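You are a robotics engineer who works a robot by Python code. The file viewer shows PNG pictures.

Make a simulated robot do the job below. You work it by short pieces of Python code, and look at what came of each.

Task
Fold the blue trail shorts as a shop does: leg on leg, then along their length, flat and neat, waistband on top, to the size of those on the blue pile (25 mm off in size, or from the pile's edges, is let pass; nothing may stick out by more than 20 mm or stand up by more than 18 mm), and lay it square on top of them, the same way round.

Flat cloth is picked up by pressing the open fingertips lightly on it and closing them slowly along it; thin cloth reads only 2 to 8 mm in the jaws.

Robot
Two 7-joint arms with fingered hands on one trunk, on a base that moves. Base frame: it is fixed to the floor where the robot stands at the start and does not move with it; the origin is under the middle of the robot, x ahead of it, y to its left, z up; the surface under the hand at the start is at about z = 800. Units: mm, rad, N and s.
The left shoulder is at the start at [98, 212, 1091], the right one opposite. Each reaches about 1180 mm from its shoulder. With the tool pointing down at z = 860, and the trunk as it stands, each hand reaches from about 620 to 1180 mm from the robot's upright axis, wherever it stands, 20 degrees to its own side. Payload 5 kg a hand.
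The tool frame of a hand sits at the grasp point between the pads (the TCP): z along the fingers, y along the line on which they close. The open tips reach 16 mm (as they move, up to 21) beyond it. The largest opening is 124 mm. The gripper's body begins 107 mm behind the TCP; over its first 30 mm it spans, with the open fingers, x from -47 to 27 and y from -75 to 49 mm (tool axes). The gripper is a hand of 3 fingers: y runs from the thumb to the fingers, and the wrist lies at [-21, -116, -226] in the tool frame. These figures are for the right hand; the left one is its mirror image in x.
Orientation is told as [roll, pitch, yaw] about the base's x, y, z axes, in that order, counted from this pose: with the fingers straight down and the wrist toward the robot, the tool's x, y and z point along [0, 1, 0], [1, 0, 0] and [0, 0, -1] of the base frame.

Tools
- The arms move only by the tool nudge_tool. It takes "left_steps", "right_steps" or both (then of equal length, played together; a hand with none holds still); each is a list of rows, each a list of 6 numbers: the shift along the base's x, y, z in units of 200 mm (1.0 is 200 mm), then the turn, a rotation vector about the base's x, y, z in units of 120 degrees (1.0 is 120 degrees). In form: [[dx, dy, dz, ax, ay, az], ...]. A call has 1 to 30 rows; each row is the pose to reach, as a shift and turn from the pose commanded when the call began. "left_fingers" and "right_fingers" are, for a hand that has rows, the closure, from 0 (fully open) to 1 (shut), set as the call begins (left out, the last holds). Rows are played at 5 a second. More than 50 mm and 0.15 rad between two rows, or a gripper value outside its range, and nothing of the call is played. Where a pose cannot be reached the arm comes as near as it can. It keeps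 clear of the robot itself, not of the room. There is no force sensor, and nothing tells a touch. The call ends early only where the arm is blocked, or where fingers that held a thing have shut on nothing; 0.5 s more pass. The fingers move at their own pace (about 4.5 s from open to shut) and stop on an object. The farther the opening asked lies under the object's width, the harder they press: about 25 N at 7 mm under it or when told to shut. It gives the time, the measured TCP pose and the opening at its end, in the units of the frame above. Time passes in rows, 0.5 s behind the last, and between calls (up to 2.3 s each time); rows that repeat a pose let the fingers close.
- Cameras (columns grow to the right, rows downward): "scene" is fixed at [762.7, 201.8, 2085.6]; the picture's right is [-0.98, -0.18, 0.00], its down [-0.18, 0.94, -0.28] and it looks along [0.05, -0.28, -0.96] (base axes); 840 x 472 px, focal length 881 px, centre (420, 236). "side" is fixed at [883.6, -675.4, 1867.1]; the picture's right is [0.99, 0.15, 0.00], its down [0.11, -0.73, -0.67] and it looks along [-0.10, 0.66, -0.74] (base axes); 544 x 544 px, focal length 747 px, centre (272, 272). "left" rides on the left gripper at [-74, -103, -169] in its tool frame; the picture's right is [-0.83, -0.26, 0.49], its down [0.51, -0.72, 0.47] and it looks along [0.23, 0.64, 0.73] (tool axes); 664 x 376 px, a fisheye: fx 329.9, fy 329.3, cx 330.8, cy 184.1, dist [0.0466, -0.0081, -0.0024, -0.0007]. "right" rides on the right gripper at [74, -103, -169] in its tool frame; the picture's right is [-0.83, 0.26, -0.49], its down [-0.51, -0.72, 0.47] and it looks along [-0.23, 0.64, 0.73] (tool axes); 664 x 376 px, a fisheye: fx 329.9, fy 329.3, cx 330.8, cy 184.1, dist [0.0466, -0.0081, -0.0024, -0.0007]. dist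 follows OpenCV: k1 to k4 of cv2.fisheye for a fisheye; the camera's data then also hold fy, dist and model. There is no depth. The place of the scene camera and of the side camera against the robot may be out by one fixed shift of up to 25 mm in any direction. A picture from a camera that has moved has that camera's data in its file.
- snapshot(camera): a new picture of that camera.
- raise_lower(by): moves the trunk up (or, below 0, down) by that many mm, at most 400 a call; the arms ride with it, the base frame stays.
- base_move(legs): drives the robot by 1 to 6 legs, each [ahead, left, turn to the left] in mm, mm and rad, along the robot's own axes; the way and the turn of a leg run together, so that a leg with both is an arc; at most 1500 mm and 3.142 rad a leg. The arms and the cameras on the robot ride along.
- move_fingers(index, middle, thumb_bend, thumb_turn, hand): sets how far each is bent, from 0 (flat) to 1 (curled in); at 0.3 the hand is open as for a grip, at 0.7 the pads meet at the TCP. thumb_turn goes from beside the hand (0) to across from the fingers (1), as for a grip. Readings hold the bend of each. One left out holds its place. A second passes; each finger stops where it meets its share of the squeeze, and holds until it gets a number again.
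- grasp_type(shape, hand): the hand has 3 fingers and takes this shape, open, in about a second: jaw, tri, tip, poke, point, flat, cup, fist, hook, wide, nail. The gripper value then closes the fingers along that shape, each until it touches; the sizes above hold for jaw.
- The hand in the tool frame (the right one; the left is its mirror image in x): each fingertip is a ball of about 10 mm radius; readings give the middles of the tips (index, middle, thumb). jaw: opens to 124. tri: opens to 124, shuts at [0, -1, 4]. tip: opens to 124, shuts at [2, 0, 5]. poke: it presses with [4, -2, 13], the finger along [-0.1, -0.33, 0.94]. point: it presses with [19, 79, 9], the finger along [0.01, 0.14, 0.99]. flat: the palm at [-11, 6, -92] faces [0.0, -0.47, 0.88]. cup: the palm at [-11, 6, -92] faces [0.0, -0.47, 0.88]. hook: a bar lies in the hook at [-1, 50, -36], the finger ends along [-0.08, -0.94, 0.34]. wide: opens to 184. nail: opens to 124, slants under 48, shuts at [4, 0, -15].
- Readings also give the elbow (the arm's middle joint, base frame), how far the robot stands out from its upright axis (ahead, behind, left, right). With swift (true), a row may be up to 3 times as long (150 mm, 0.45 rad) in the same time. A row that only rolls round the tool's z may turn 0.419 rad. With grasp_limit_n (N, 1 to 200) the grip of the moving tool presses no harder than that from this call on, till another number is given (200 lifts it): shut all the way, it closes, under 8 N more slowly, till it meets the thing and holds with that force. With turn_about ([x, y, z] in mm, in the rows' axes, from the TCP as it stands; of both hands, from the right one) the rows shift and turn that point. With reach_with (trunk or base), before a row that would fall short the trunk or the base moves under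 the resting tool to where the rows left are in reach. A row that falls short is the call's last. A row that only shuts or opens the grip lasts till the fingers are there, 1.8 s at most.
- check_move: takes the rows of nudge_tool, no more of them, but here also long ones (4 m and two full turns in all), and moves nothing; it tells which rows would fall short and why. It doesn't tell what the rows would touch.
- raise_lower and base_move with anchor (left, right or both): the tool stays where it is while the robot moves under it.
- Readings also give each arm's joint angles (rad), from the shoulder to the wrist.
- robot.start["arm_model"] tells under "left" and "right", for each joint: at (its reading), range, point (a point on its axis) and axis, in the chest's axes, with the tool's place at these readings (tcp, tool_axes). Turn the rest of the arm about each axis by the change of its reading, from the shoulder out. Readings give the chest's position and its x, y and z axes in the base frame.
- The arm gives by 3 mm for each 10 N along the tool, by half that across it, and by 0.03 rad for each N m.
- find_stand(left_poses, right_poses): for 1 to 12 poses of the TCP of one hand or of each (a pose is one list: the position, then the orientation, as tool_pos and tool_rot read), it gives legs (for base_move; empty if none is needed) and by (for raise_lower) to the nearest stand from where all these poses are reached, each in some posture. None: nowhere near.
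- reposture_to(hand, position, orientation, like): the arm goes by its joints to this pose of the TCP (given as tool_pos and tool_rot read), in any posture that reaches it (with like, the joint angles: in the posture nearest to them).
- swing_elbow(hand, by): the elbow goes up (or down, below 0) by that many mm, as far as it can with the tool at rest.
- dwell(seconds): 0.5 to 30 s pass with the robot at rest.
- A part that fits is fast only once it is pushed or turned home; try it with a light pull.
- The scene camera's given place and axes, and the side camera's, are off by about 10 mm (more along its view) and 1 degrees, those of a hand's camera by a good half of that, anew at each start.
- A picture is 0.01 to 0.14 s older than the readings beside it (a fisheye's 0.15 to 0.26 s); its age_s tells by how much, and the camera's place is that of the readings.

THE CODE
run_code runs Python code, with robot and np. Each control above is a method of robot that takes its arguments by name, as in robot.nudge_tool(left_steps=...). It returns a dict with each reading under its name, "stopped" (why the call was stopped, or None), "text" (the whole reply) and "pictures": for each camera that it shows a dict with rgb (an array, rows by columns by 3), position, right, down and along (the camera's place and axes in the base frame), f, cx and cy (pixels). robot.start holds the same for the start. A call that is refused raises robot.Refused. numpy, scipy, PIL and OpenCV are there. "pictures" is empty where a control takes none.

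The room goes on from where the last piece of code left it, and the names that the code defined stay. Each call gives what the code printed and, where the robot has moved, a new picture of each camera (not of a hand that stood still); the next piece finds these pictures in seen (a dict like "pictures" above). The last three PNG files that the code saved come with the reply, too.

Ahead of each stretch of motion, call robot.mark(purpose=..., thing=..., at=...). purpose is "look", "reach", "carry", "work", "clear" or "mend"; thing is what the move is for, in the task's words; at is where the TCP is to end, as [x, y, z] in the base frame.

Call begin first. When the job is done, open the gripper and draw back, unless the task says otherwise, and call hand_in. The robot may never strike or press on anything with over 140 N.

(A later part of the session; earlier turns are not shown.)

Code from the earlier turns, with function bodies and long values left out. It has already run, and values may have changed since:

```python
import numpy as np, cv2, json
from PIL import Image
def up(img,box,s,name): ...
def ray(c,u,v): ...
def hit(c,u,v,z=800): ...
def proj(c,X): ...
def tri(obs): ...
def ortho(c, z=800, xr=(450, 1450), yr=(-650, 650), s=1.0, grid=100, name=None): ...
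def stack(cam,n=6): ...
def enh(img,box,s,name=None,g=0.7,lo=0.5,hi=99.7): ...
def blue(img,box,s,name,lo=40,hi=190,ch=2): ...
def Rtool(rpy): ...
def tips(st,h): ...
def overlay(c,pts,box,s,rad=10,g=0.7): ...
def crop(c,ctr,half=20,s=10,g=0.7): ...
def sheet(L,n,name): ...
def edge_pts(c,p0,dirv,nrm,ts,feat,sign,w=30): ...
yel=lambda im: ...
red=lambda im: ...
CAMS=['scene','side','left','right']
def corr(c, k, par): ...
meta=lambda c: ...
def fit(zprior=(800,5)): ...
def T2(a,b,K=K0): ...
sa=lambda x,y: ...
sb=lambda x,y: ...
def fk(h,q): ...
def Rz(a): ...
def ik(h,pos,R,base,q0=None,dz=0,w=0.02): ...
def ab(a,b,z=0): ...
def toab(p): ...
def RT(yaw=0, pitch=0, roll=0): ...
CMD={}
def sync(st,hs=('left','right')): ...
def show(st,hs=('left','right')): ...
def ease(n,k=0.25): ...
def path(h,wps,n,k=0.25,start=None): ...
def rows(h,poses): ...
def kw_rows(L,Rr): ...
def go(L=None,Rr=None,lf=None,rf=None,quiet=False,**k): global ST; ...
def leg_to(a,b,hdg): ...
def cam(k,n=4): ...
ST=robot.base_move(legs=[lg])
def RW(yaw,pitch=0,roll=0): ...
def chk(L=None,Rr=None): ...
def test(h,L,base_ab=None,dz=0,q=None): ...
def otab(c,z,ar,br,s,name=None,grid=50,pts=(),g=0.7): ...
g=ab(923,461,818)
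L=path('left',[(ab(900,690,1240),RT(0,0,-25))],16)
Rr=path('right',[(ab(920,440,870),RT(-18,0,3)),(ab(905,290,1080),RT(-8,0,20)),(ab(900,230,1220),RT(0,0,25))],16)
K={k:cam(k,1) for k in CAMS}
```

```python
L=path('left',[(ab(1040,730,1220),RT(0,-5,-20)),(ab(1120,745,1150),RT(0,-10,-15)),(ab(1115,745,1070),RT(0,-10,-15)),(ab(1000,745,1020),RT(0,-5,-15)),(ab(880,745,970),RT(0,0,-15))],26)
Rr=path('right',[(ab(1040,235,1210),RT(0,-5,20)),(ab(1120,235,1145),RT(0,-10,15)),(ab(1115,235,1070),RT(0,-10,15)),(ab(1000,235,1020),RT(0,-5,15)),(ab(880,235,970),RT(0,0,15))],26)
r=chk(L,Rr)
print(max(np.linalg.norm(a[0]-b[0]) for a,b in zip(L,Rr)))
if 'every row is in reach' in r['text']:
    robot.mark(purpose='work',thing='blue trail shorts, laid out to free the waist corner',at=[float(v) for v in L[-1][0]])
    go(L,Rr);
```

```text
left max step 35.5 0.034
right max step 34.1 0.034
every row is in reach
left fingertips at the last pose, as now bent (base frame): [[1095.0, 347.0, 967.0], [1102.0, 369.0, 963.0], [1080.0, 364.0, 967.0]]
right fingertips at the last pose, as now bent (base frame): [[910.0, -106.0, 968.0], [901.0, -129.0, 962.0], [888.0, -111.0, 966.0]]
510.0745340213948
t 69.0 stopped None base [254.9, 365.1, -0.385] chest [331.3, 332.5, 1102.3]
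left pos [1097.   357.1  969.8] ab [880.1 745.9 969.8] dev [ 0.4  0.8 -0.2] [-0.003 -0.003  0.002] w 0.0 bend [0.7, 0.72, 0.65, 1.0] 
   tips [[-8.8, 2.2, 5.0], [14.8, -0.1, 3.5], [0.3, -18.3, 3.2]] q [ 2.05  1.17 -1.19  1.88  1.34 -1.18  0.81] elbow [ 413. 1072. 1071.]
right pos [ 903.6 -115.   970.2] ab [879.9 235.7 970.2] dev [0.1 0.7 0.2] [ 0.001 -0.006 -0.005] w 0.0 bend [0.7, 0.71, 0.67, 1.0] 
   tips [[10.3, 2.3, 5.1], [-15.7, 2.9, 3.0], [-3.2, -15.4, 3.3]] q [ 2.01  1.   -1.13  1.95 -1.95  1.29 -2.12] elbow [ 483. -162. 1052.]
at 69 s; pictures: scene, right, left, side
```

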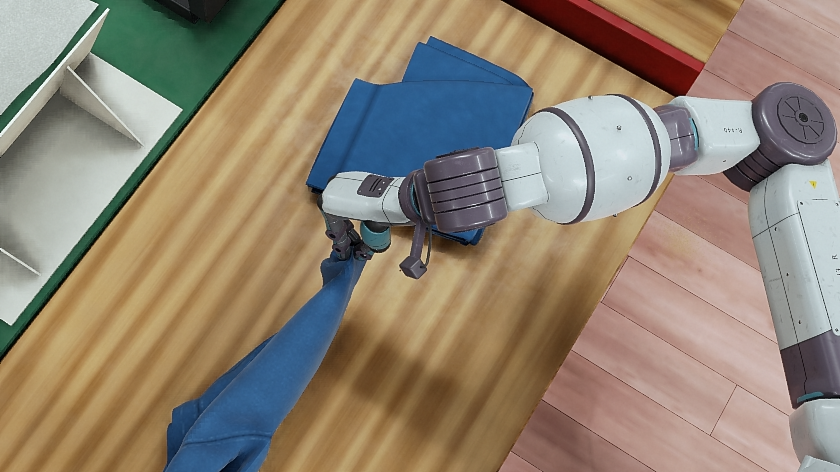

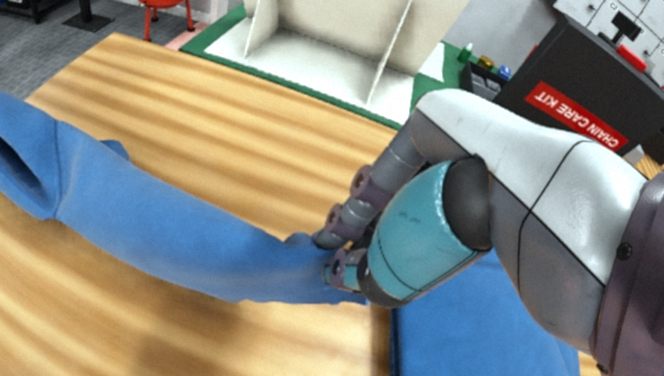

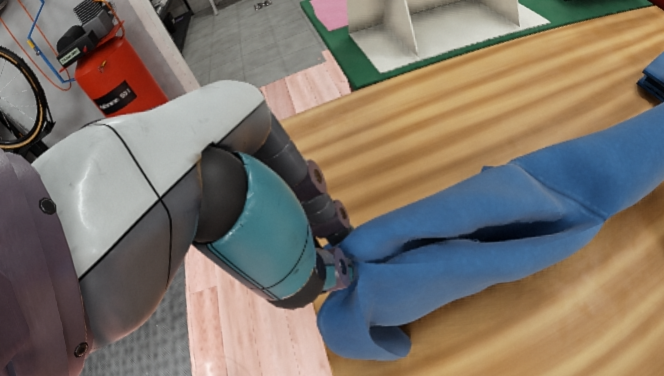

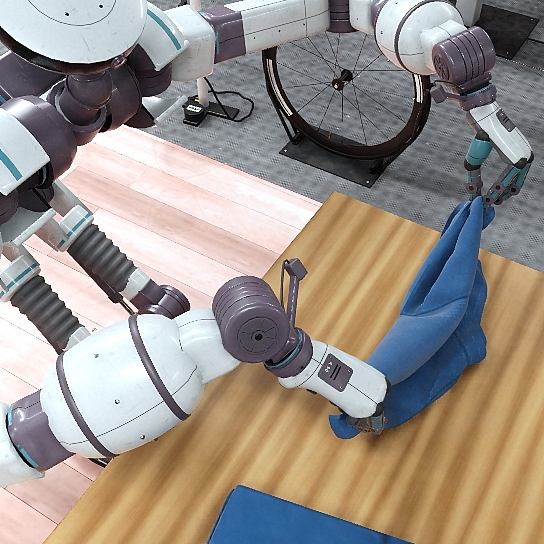

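```python
K={k:cam(k,6) for k in CAMS}
enh(K['side']['rgb'],(360,230,510,440),6,'a.png',g=0.6);
enh(K['scene']['rgb'],(150,320,320,472),7,'b.png',g=0.6);
```

```text
at 70 s; pictures: a.png, b.png
```

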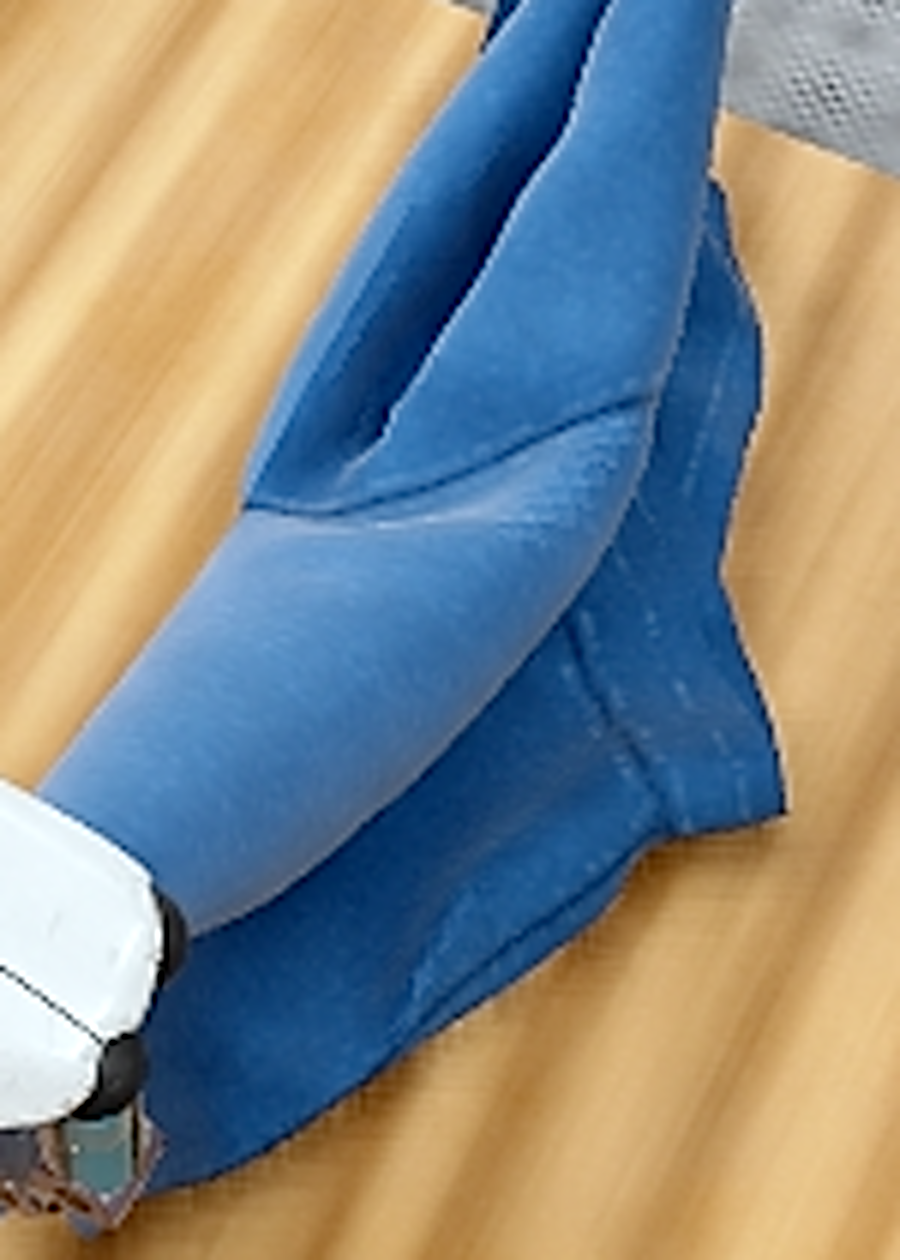

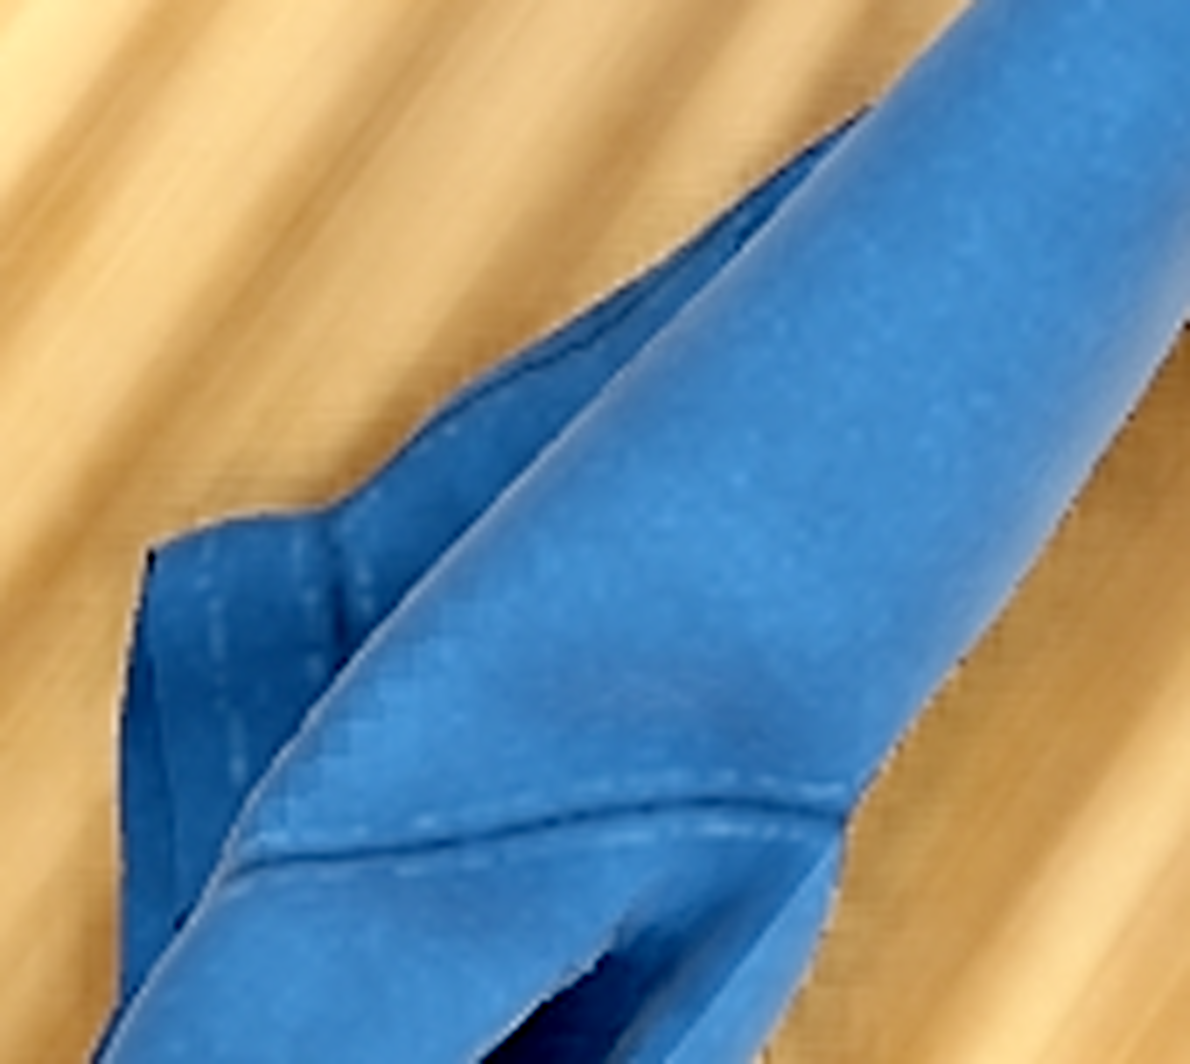

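```python
X,r=tri([(K['side'],491,365.5),(K['scene'],171.5,398.5)]);print('W2',toab(X),r)
X,r=tri([(K['side'],360+668/6,230+835/6),(K['scene'],150+325/7,320+512/7)]);print('band seam',toab(X),r)
L=path('left',[(ab(810,730,915),RT(-10,0,-8)),(ab(760,715,860),RT(-20,0,0))],8)
Rr=path('right',[(ab(815,235,915),RT(0,0,12)),(ab(770,235,870),RT(0,0,10))],8)
r=chk(L,Rr)
if 'every row is in reach' in r['text']:
    robot.mark(purpose='work',thing='blue trail shorts, laid out to free the waist corner',at=[float(v) for v in L[-1][0]])
    go(L,Rr);
    robot.mark(purpose='clear',thing='bunched end of the blue trail shorts',at=[float(v) for v in ab(800,700,950)])
    go([CMD['left']]*6+path('left',[(ab(762,715,900),RT(-22)),(ab(850,660,970),RT(-35))],8),lf=0.55)
    K={k:cam(k,4) for k in CAMS}
    Image.fromarray(np.hstack([otab(K[k],805,(600,1150),(180,830),1.3) for k in ('scene','side')])).save('a.png')
```

```text
W2 [1006.9  534.   808. ] [array([ 0.1, -0. ]), array([0.1, 0. ])]
band seam [980.7 508.2 809.2] [array([ 0.1, -0. ]), array([0.2, 0. ])]
left max step 26.9 0.079
right max step 24.0 0.015
every row is in reach
left fingertips at the last pose, as now bent (base frame): [[970.0, 366.0, 855.0], [984.0, 386.0, 857.0], [962.0, 387.0, 857.0]]
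right fingertips at the last pose, as now bent (base frame): [[808.0, -64.0, 867.0], [799.0, -88.0, 863.0], [787.0, -70.0, 867.0]]
t 71.7 stopped None base [255.0, 365.1, -0.385] chest [331.2, 332.5, 1102.8]
left pos [974.8 374.4 860.5] ab [760.5 715.6 860.5] dev [0.7 0.4 0.5] [-0.002  0.002 -0.003] w 0.0 bend [0.71, 0.72, 0.65, 1.0] 
   tips [[-8.6, 1.6, 5.1], [14.5, -0.6, 4.0], [1.4, -17.5, 3.0]] q [ 1.92  1.3  -1.27  2.2   1.18 -1.09  0.62] elbow [ 354. 1097. 1057.]
right pos [802.4 -73.5 869.9] ab [770.5 235.8 869.9] dev [ 0.8  0.6 -0.1] [ 0.007  0.002 -0.003] w 0.0 bend [0.7, 0.71, 0.67, 1.0] 
   tips [[10.3, 2.3, 5.1], [-15.7, 2.9, 3.0], [-3.2, -15.4, 3.3]] q [ 1.89  1.14 -1.22  2.26 -2.14  1.27 -1.94] elbow [ 423. -199. 1032.]
t 75.8 stopped None base [254.9, 365.1, -0.385] chest [331.1, 332.6, 1102.2]
left pos [1036.9  289.8  970.6] ab [850.  660.8 970.6] dev [0.3 0.8 0.6] [ 0.004  0.003 -0.001] w 54.6 bend [0.52, 0.52, 0.53, 1.0] 
   tips [[-8.1, 38.2, 4.1], [16.2, 37.1, 5.0], [-0.6, -39.0, 3.5]] q [ 2.1   1.04 -1.22  1.91  1.46 -1.22  0.26] elbow [ 464. 1042. 1077.]
at 76 s; pictures: scene, right, left, side, a.png
```

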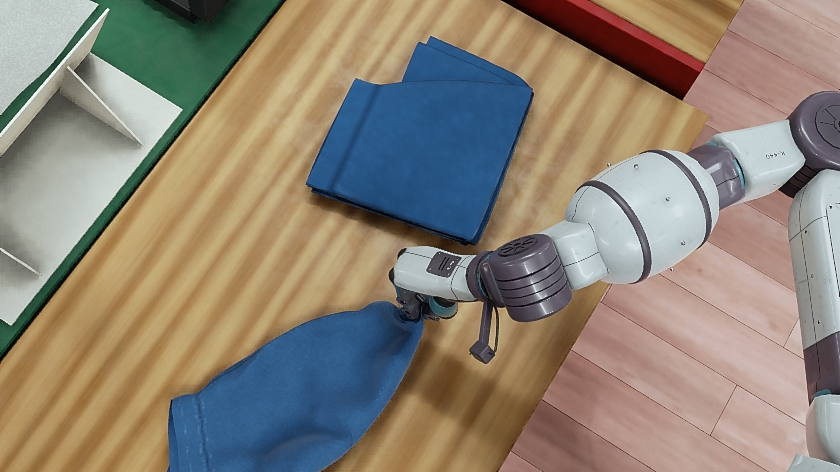

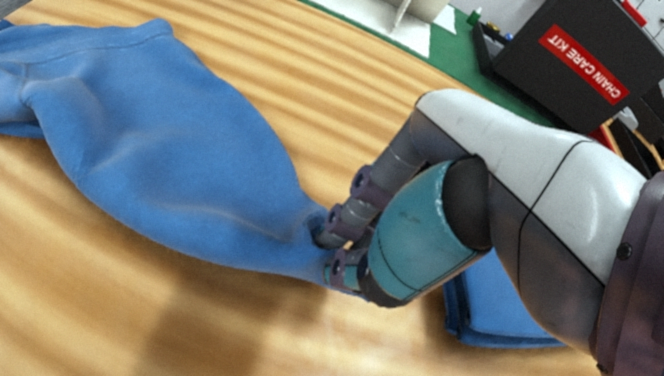

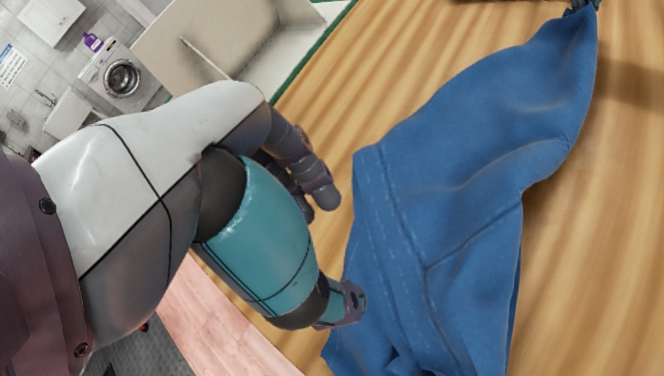

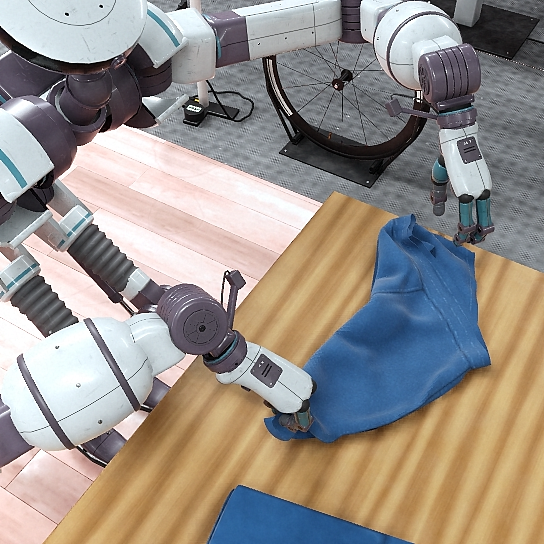

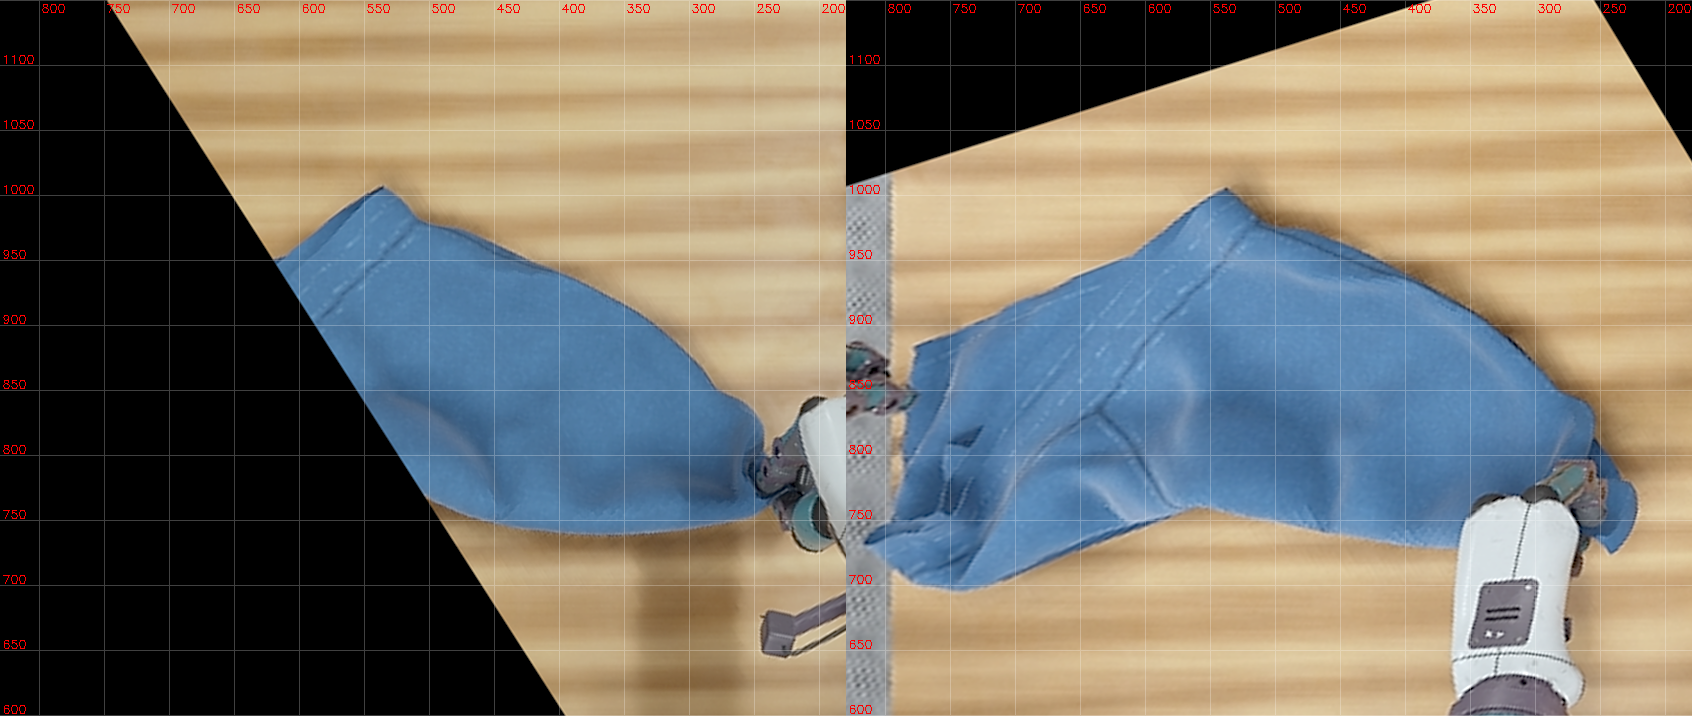

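```python
K={k:cam(k,10) for k in CAMS}
enh(K['side']['rgb'],(365,200,500,380),7,'a.png',g=0.6);
enh(K['left']['rgb'],(310,130,540,376),5,'b.png',g=0.6);
```

```text
at 76 s; pictures: a.png, b.png
```

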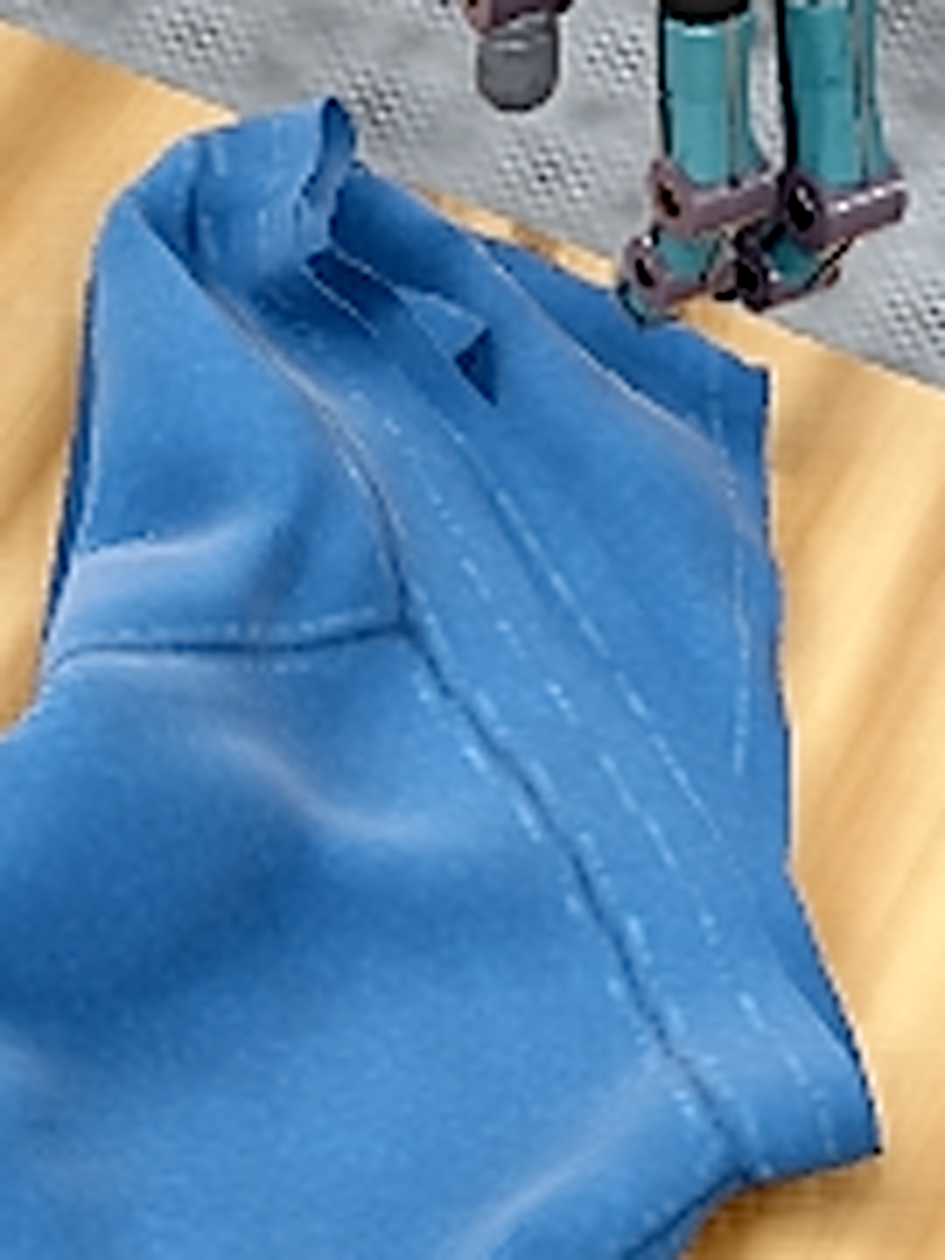

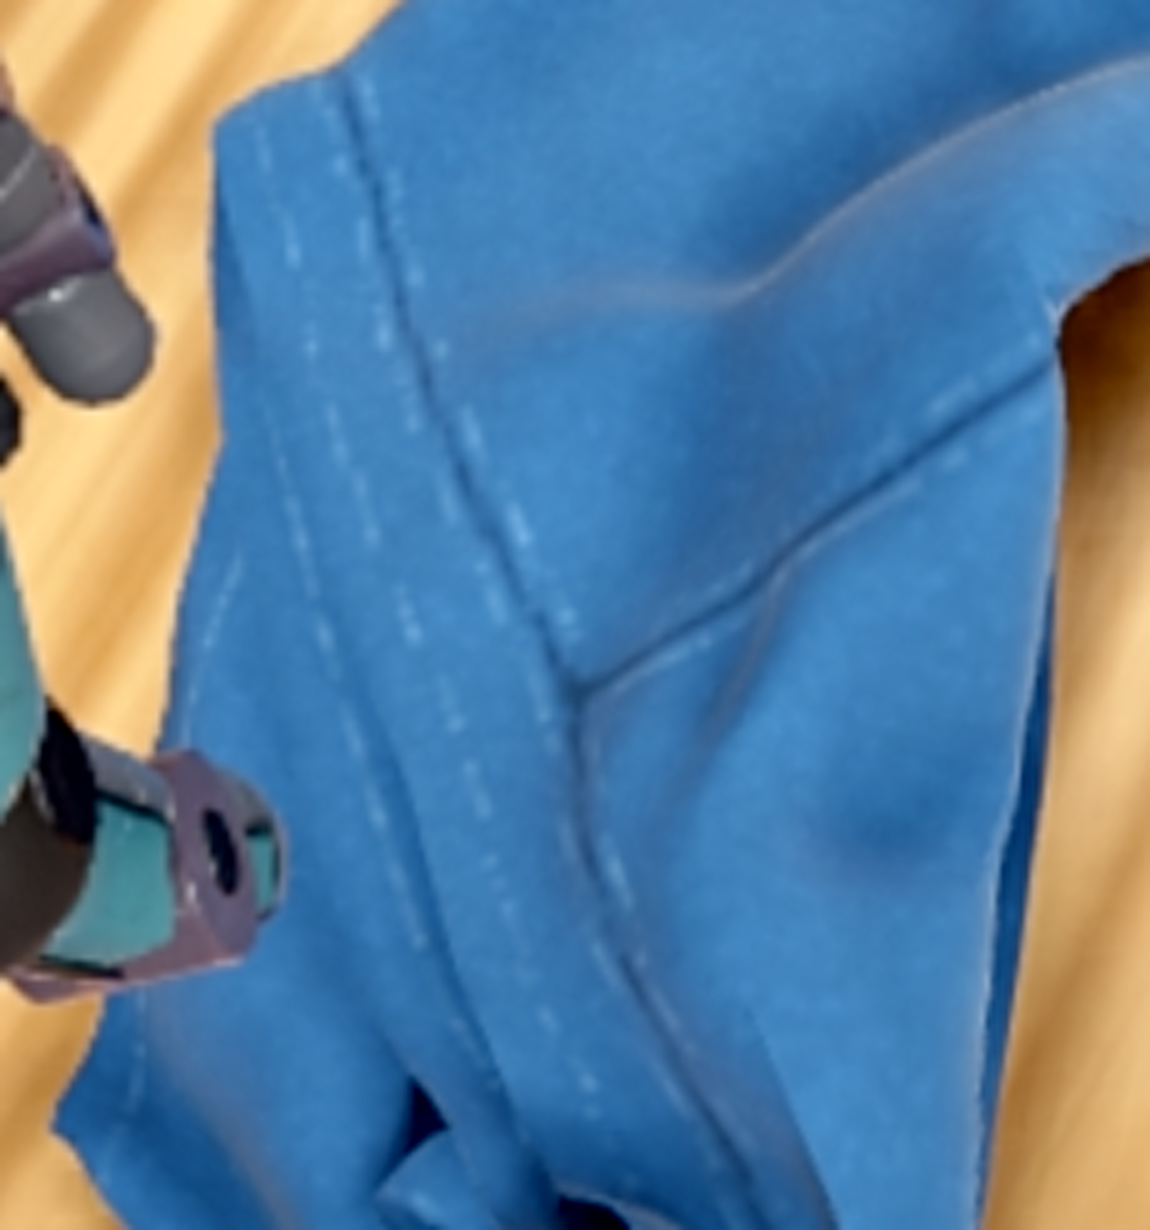

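```python
test('left',[((760,760,950),RT(-60)),((745,760,860),RT(-80))])
test('right',[((850,350,930),RT(10)),((965,520,900),RT(40)),((965,530,815),RT(45))])
L=path('left',[(ab(775,765,950),RT(-60))],8)
r=chk(L)
robot.mark(purpose='reach',thing='waistband corner of the blue trail shorts',at=[float(v) for v in L[-1][0]])
go(L,lf=0.6)
K={k:cam(k,8) for k in ('left','side')}
enh(K['left']['rgb'],(280,120,520,376),4.6,'b.png',g=0.6);
```

```text
left (760, 760, 950) err 0 0.00 [ 1.99  1.3  -1.15  1.95  1.86 -1.21 -0.42] elbow [ 356. 1101. 1073.] wrist [ 721.  871. 1176.]
left (745, 760, 860) err 0 0.00 [ 1.86  1.27 -1.18  1.9   1.97 -1.22 -0.86] elbow [ 363. 1097. 1047.] wrist [ 746.  878. 1086.]
right (850, 350, 930) err 0 0.00 [ 2.08  0.78 -1.28  2.02 -2.11  1.46 -2.12] elbow [ 562.  -85. 1058.] wrist [ 740.  309. 1156.]
right (965, 520, 900) err 0 0.00 [ 2.05  0.41 -1.28  1.5  -1.96  1.19 -2.76] elbow [ 648.   69. 1035.] wrist [ 890.  429. 1126.]
right (965, 530, 815) err 0 0.00 [ 1.96  0.4  -1.32  1.47 -1.98  1.08 -2.86] elbow [642.  75. 992.] wrist [ 898.  433. 1040.]
left max step 21.1 0.070
every row is in reach
left fingertips at the last pose, as now bent (base frame): [[1004.0, 376.0, 945.0], [1028.0, 381.0, 945.0], [1002.0, 454.0, 946.0]]
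t 77.7 stopped None base [254.9, 365.1, -0.385] chest [331.2, 332.3, 1102.8]
left pos [1007.7  415.   949.8] ab [775.5 765.7 949.8] dev [ 0.7  0.4 -0.2] [ 0.003 -0.004  0.003] w 50.1 bend [0.54, 0.54, 0.53, 1.0] 
   tips [[-7.6, 34.0, 5.0], [16.1, 35.7, 5.0], [0.7, -34.8, 3.0]] q [ 1.99  1.28 -1.14  1.9   1.86 -1.22 -0.45] elbow [ 364. 1093. 1071.]
at 78 s; pictures: scene, left, side, b.png
```

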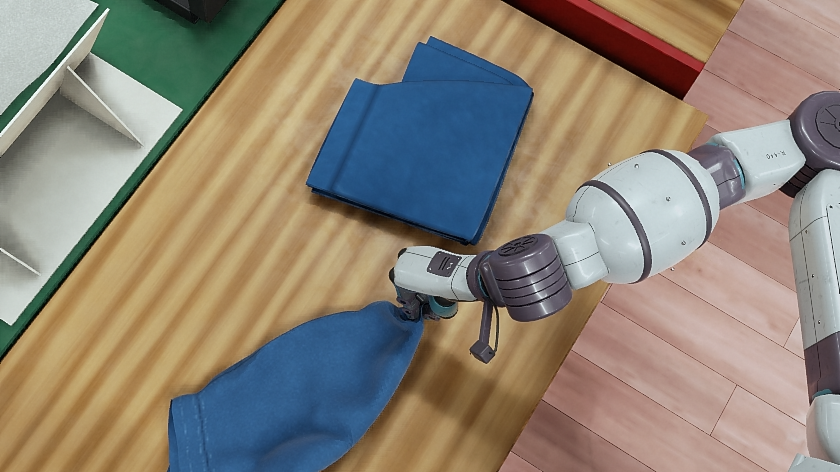

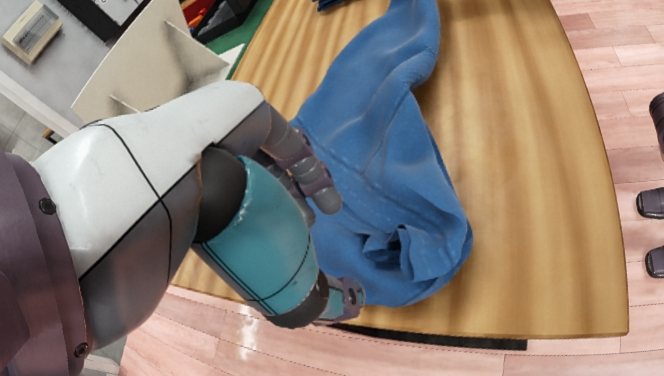

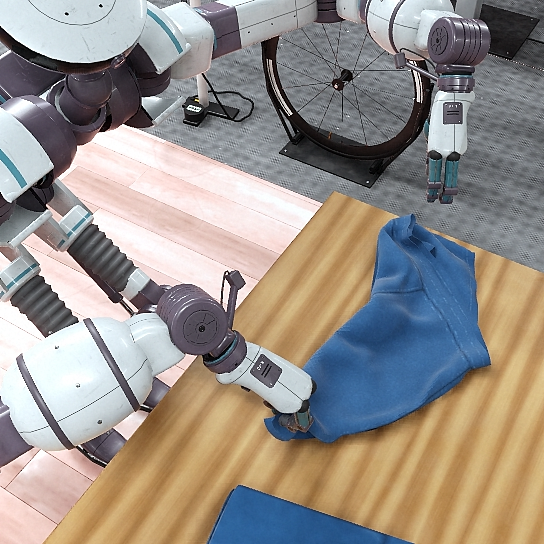

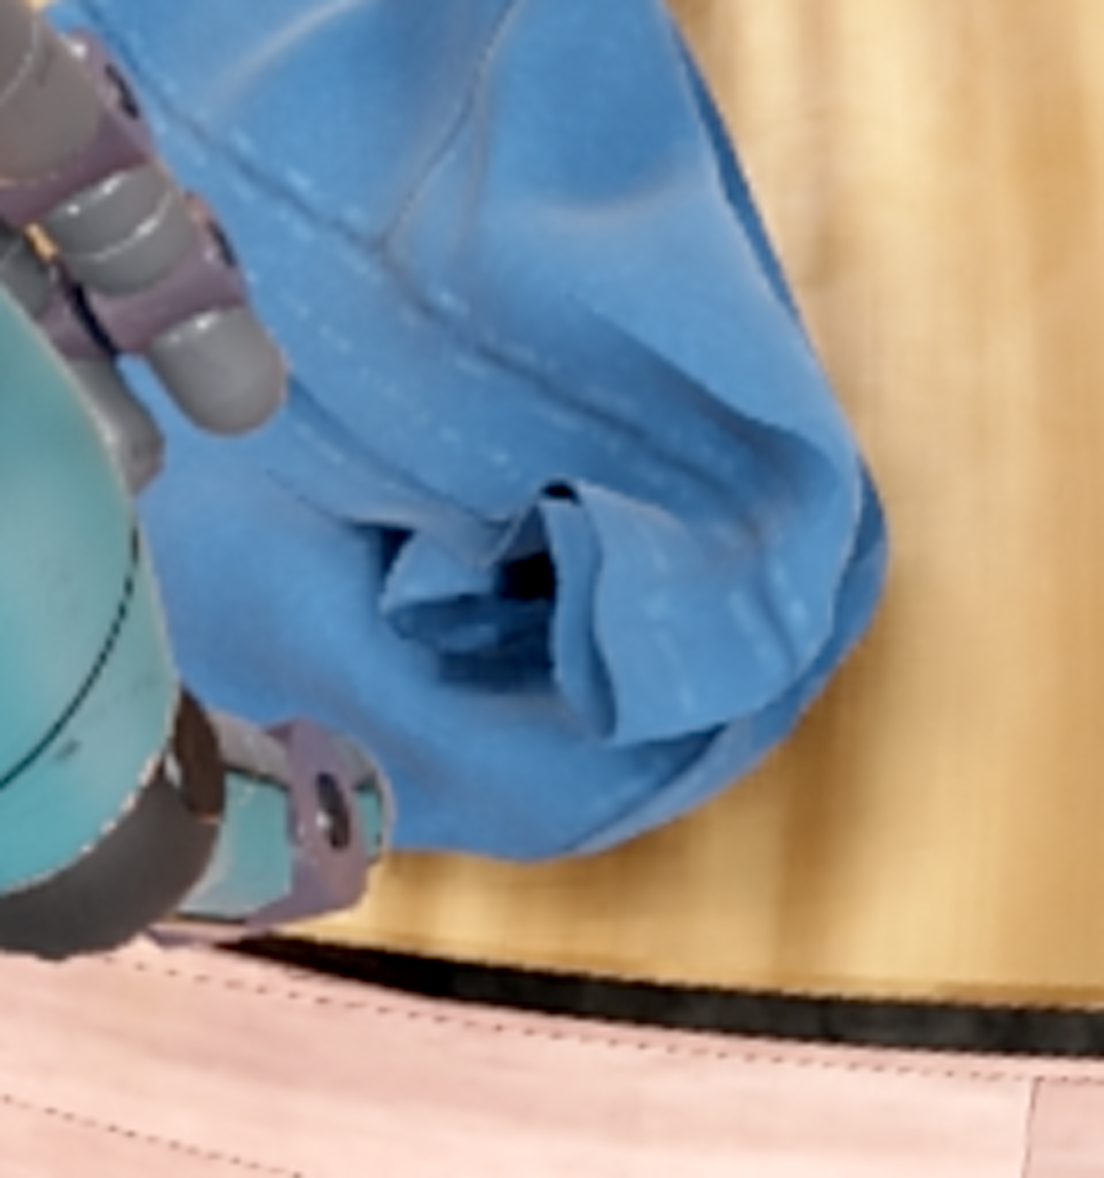

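```python
sl=lambda x,y:(280+x/4.6,120+y/4.6);ss=lambda x,y:(365+x/7,200+y/7)
for n,a,b in [('corner',(612,745),(333,98)),('fold',(565,480),(305,258)),('seam',(795,675),(195,138)),('tri tip',(385,607),(490,325)),('mid edge',(600,570),(322,165)),('T',(385,245),(410,625)),('fold2',(830,460),(130,195))]:
    X,r=tri([(K['left'],*sl(*a)),(K['side'],*ss(*b))]);print(n,toab(X),r)
enh(K['side']['rgb'],(372,205,447,270),14,'a.png',g=0.6);
enh(K['left']['rgb'],(350,200,480,315),9,'b.png',g=0.6);
```

```text
corner [747.4 765.6 853.8] [array([-0.6,  0.2]), array([-0.3,  0. ])]
fold [765.1 709.2 847.3] [array([-0.6,  0.2]), array([-0.3,  0. ])]
seam [716.  747.1 837.7] [array([ 0.4, -0.1]), array([0.2, 0. ])]
tri tip [813.4 731.2 826.4] [array([-1.5,  0.6]), array([-0.9,  0.1])]
mid edge [754.8 733.3 857.8] [array([-3.6,  1.4]), array([-1.8,  0.1])]
T [835.7 627.8 814.3] [array([-1.7,  0.7]), array([-1.2,  0.1])]
fold2 [711.4 707.  846.6] [array([-1.8,  0.7]), array([-0.9, -0.1])]
at 78 s; pictures: a.png, b.png
```

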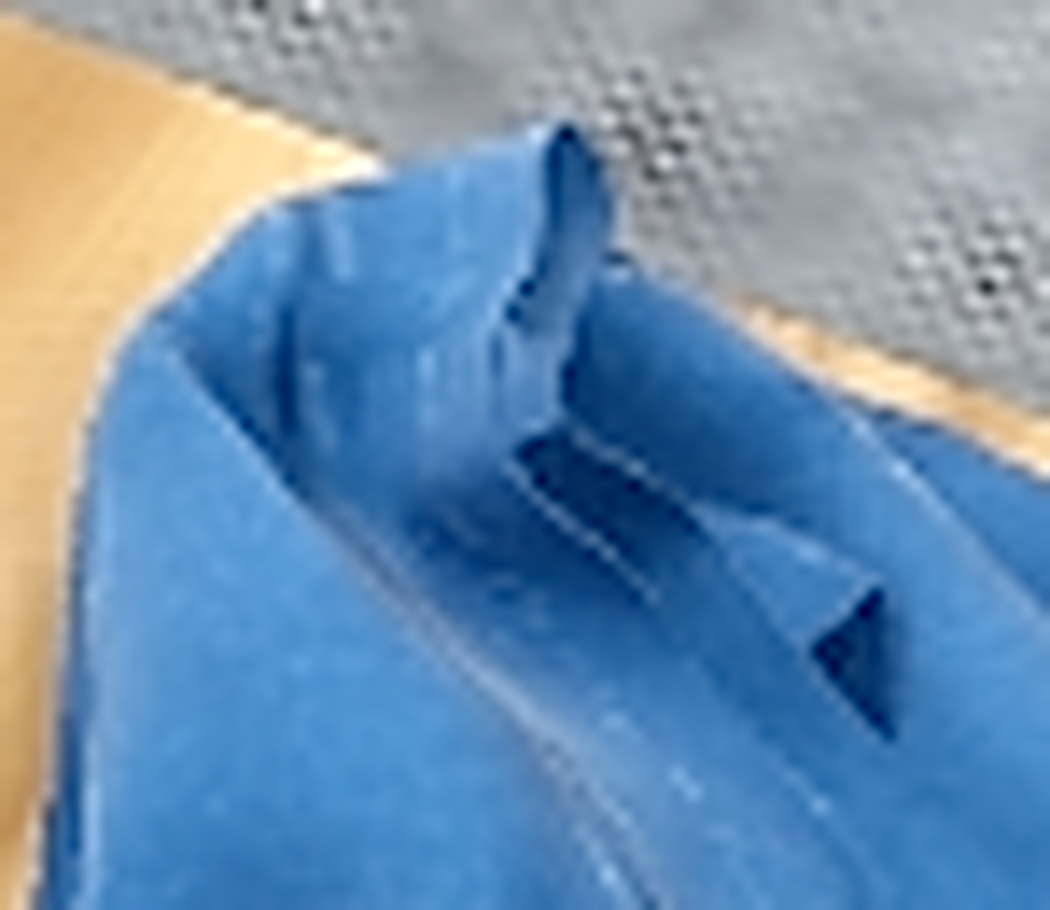

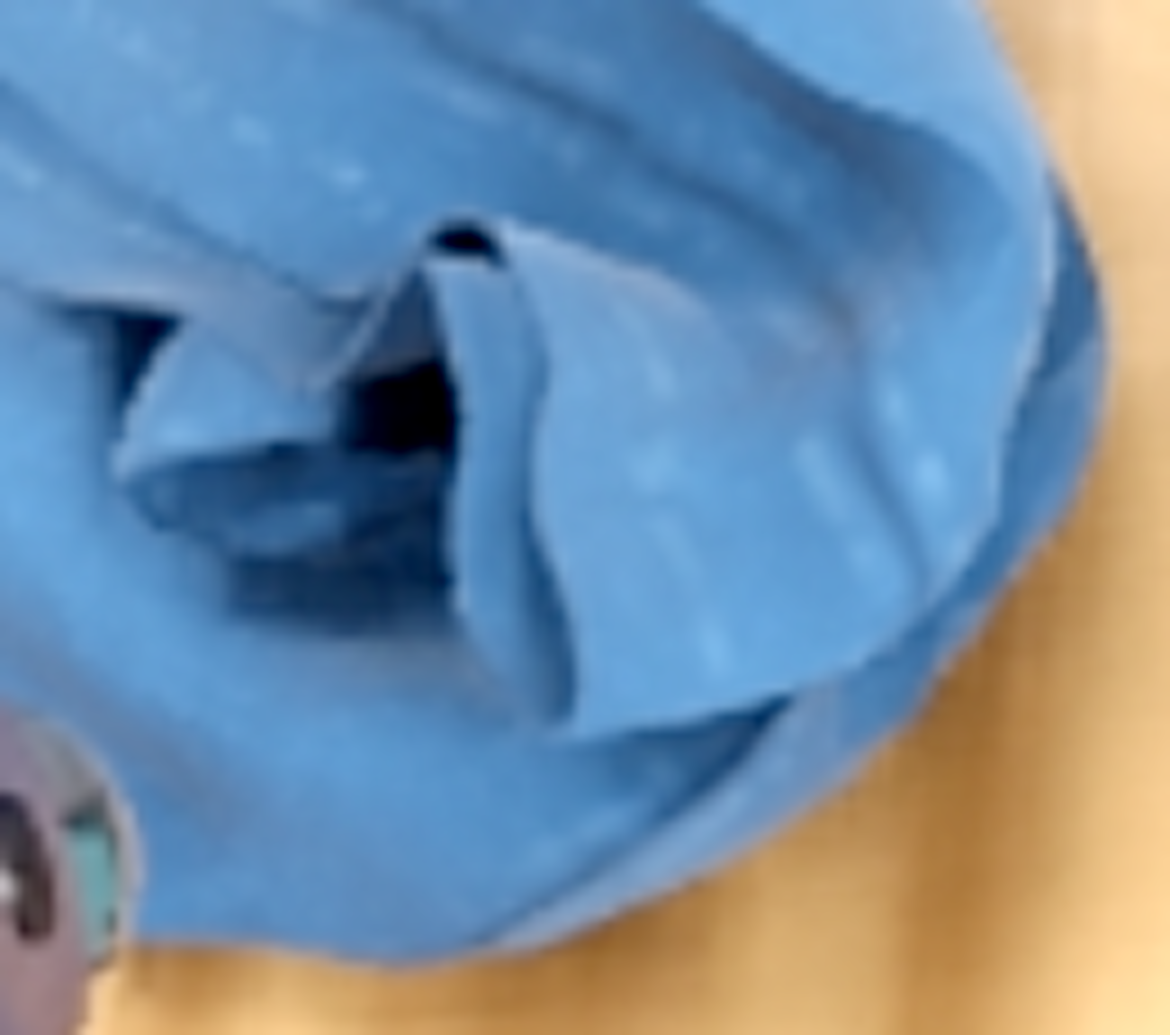

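```python
RL=RT(17,25);gL=ab(739,737,849);zl=RL[:,2]
L=path('left',[(gL-95*zl+ab(0,5,10),RT(-5,18)),(gL-50*zl,RL)],17)
Rr=[CMD['right']]*4+path('right',[(ab(775,245,915),RT(3,0,8)),(ab(900,450,920),RT(28,0,3)),(ab(960,526,865),RT(40))],13)
r=chk(L,Rr)
if 'every row is in reach' in r['text']:
    robot.mark(purpose='reach',thing='both waist corners of the blue trail shorts',at=[float(v) for v in Rr[-1][0]])
    go(L,Rr,lf=0.5,rf=0.58)
    K={k:cam(k,4) for k in CAMS};T=tips(ST,'right');TL_=tips(ST,'left')
    Image.fromarray(np.hstack([otab(K[k],808,(850,1080),(400,660),2.2,pts=[toab(t) for t in T]) for k in ('scene','side','right')])).save('a.png')
    Image.fromarray(overlay(K['side'],TL_,(365,130,475,270),7)).save('b.png')
    enh(K['left']['rgb'],(250,150,500,376),4.6,'c.png',g=0.6);
```

```text
left max step 15.5 0.107
right max step 48.1 0.076
every row is in reach
left fingertips at the last pose, as now bent (base frame): [[1012.0, 390.0, 875.0], [1015.0, 414.0, 875.0], [951.0, 404.0, 906.0]]
right fingertips at the last pose, as now bent (base frame): [[1087.0, 134.0, 860.0], [1095.0, 111.0, 861.0], [1074.0, 117.0, 862.0]]
t 81.7 stopped None base [254.9, 365.1, -0.385] chest [330.6, 332.1, 1103.2]
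left pos [984.6 401.3 894.2] ab [759.3 744.2 894.2] dev [ 0.5  0.9 -0.1] [-0.    -0.     0.001] w 60.8 bend [0.5, 0.5, 0.5, 1.0] 
   tips [[-7.7, 39.7, 5.3], [15.7, 41.4, 5.3], [-0.5, -42.7, 2.6]] q [ 2.08  1.13 -1.31  1.99  1.4  -1.65  1.12] elbow [ 428. 1064. 1074.]
right pos [1087.9  124.5  865.6] ab [959.8 527.2 865.6] dev [0.2 1.2 0.6] [-0.001 -0.003 -0.003] w 52.1 bend [0.53, 0.53, 0.53, 1.0] 
   tips [[8.5, 35.8, 5.4], [-16.2, 36.1, 4.9], [0.2, -36.6, 3.1]] q [ 2.02  0.4  -1.32  1.51 -2.    1.14 -2.73] elbow [ 647.   69. 1021.]
at 82 s; pictures: scene, right, left, side, a.png, b.png, c.png
```

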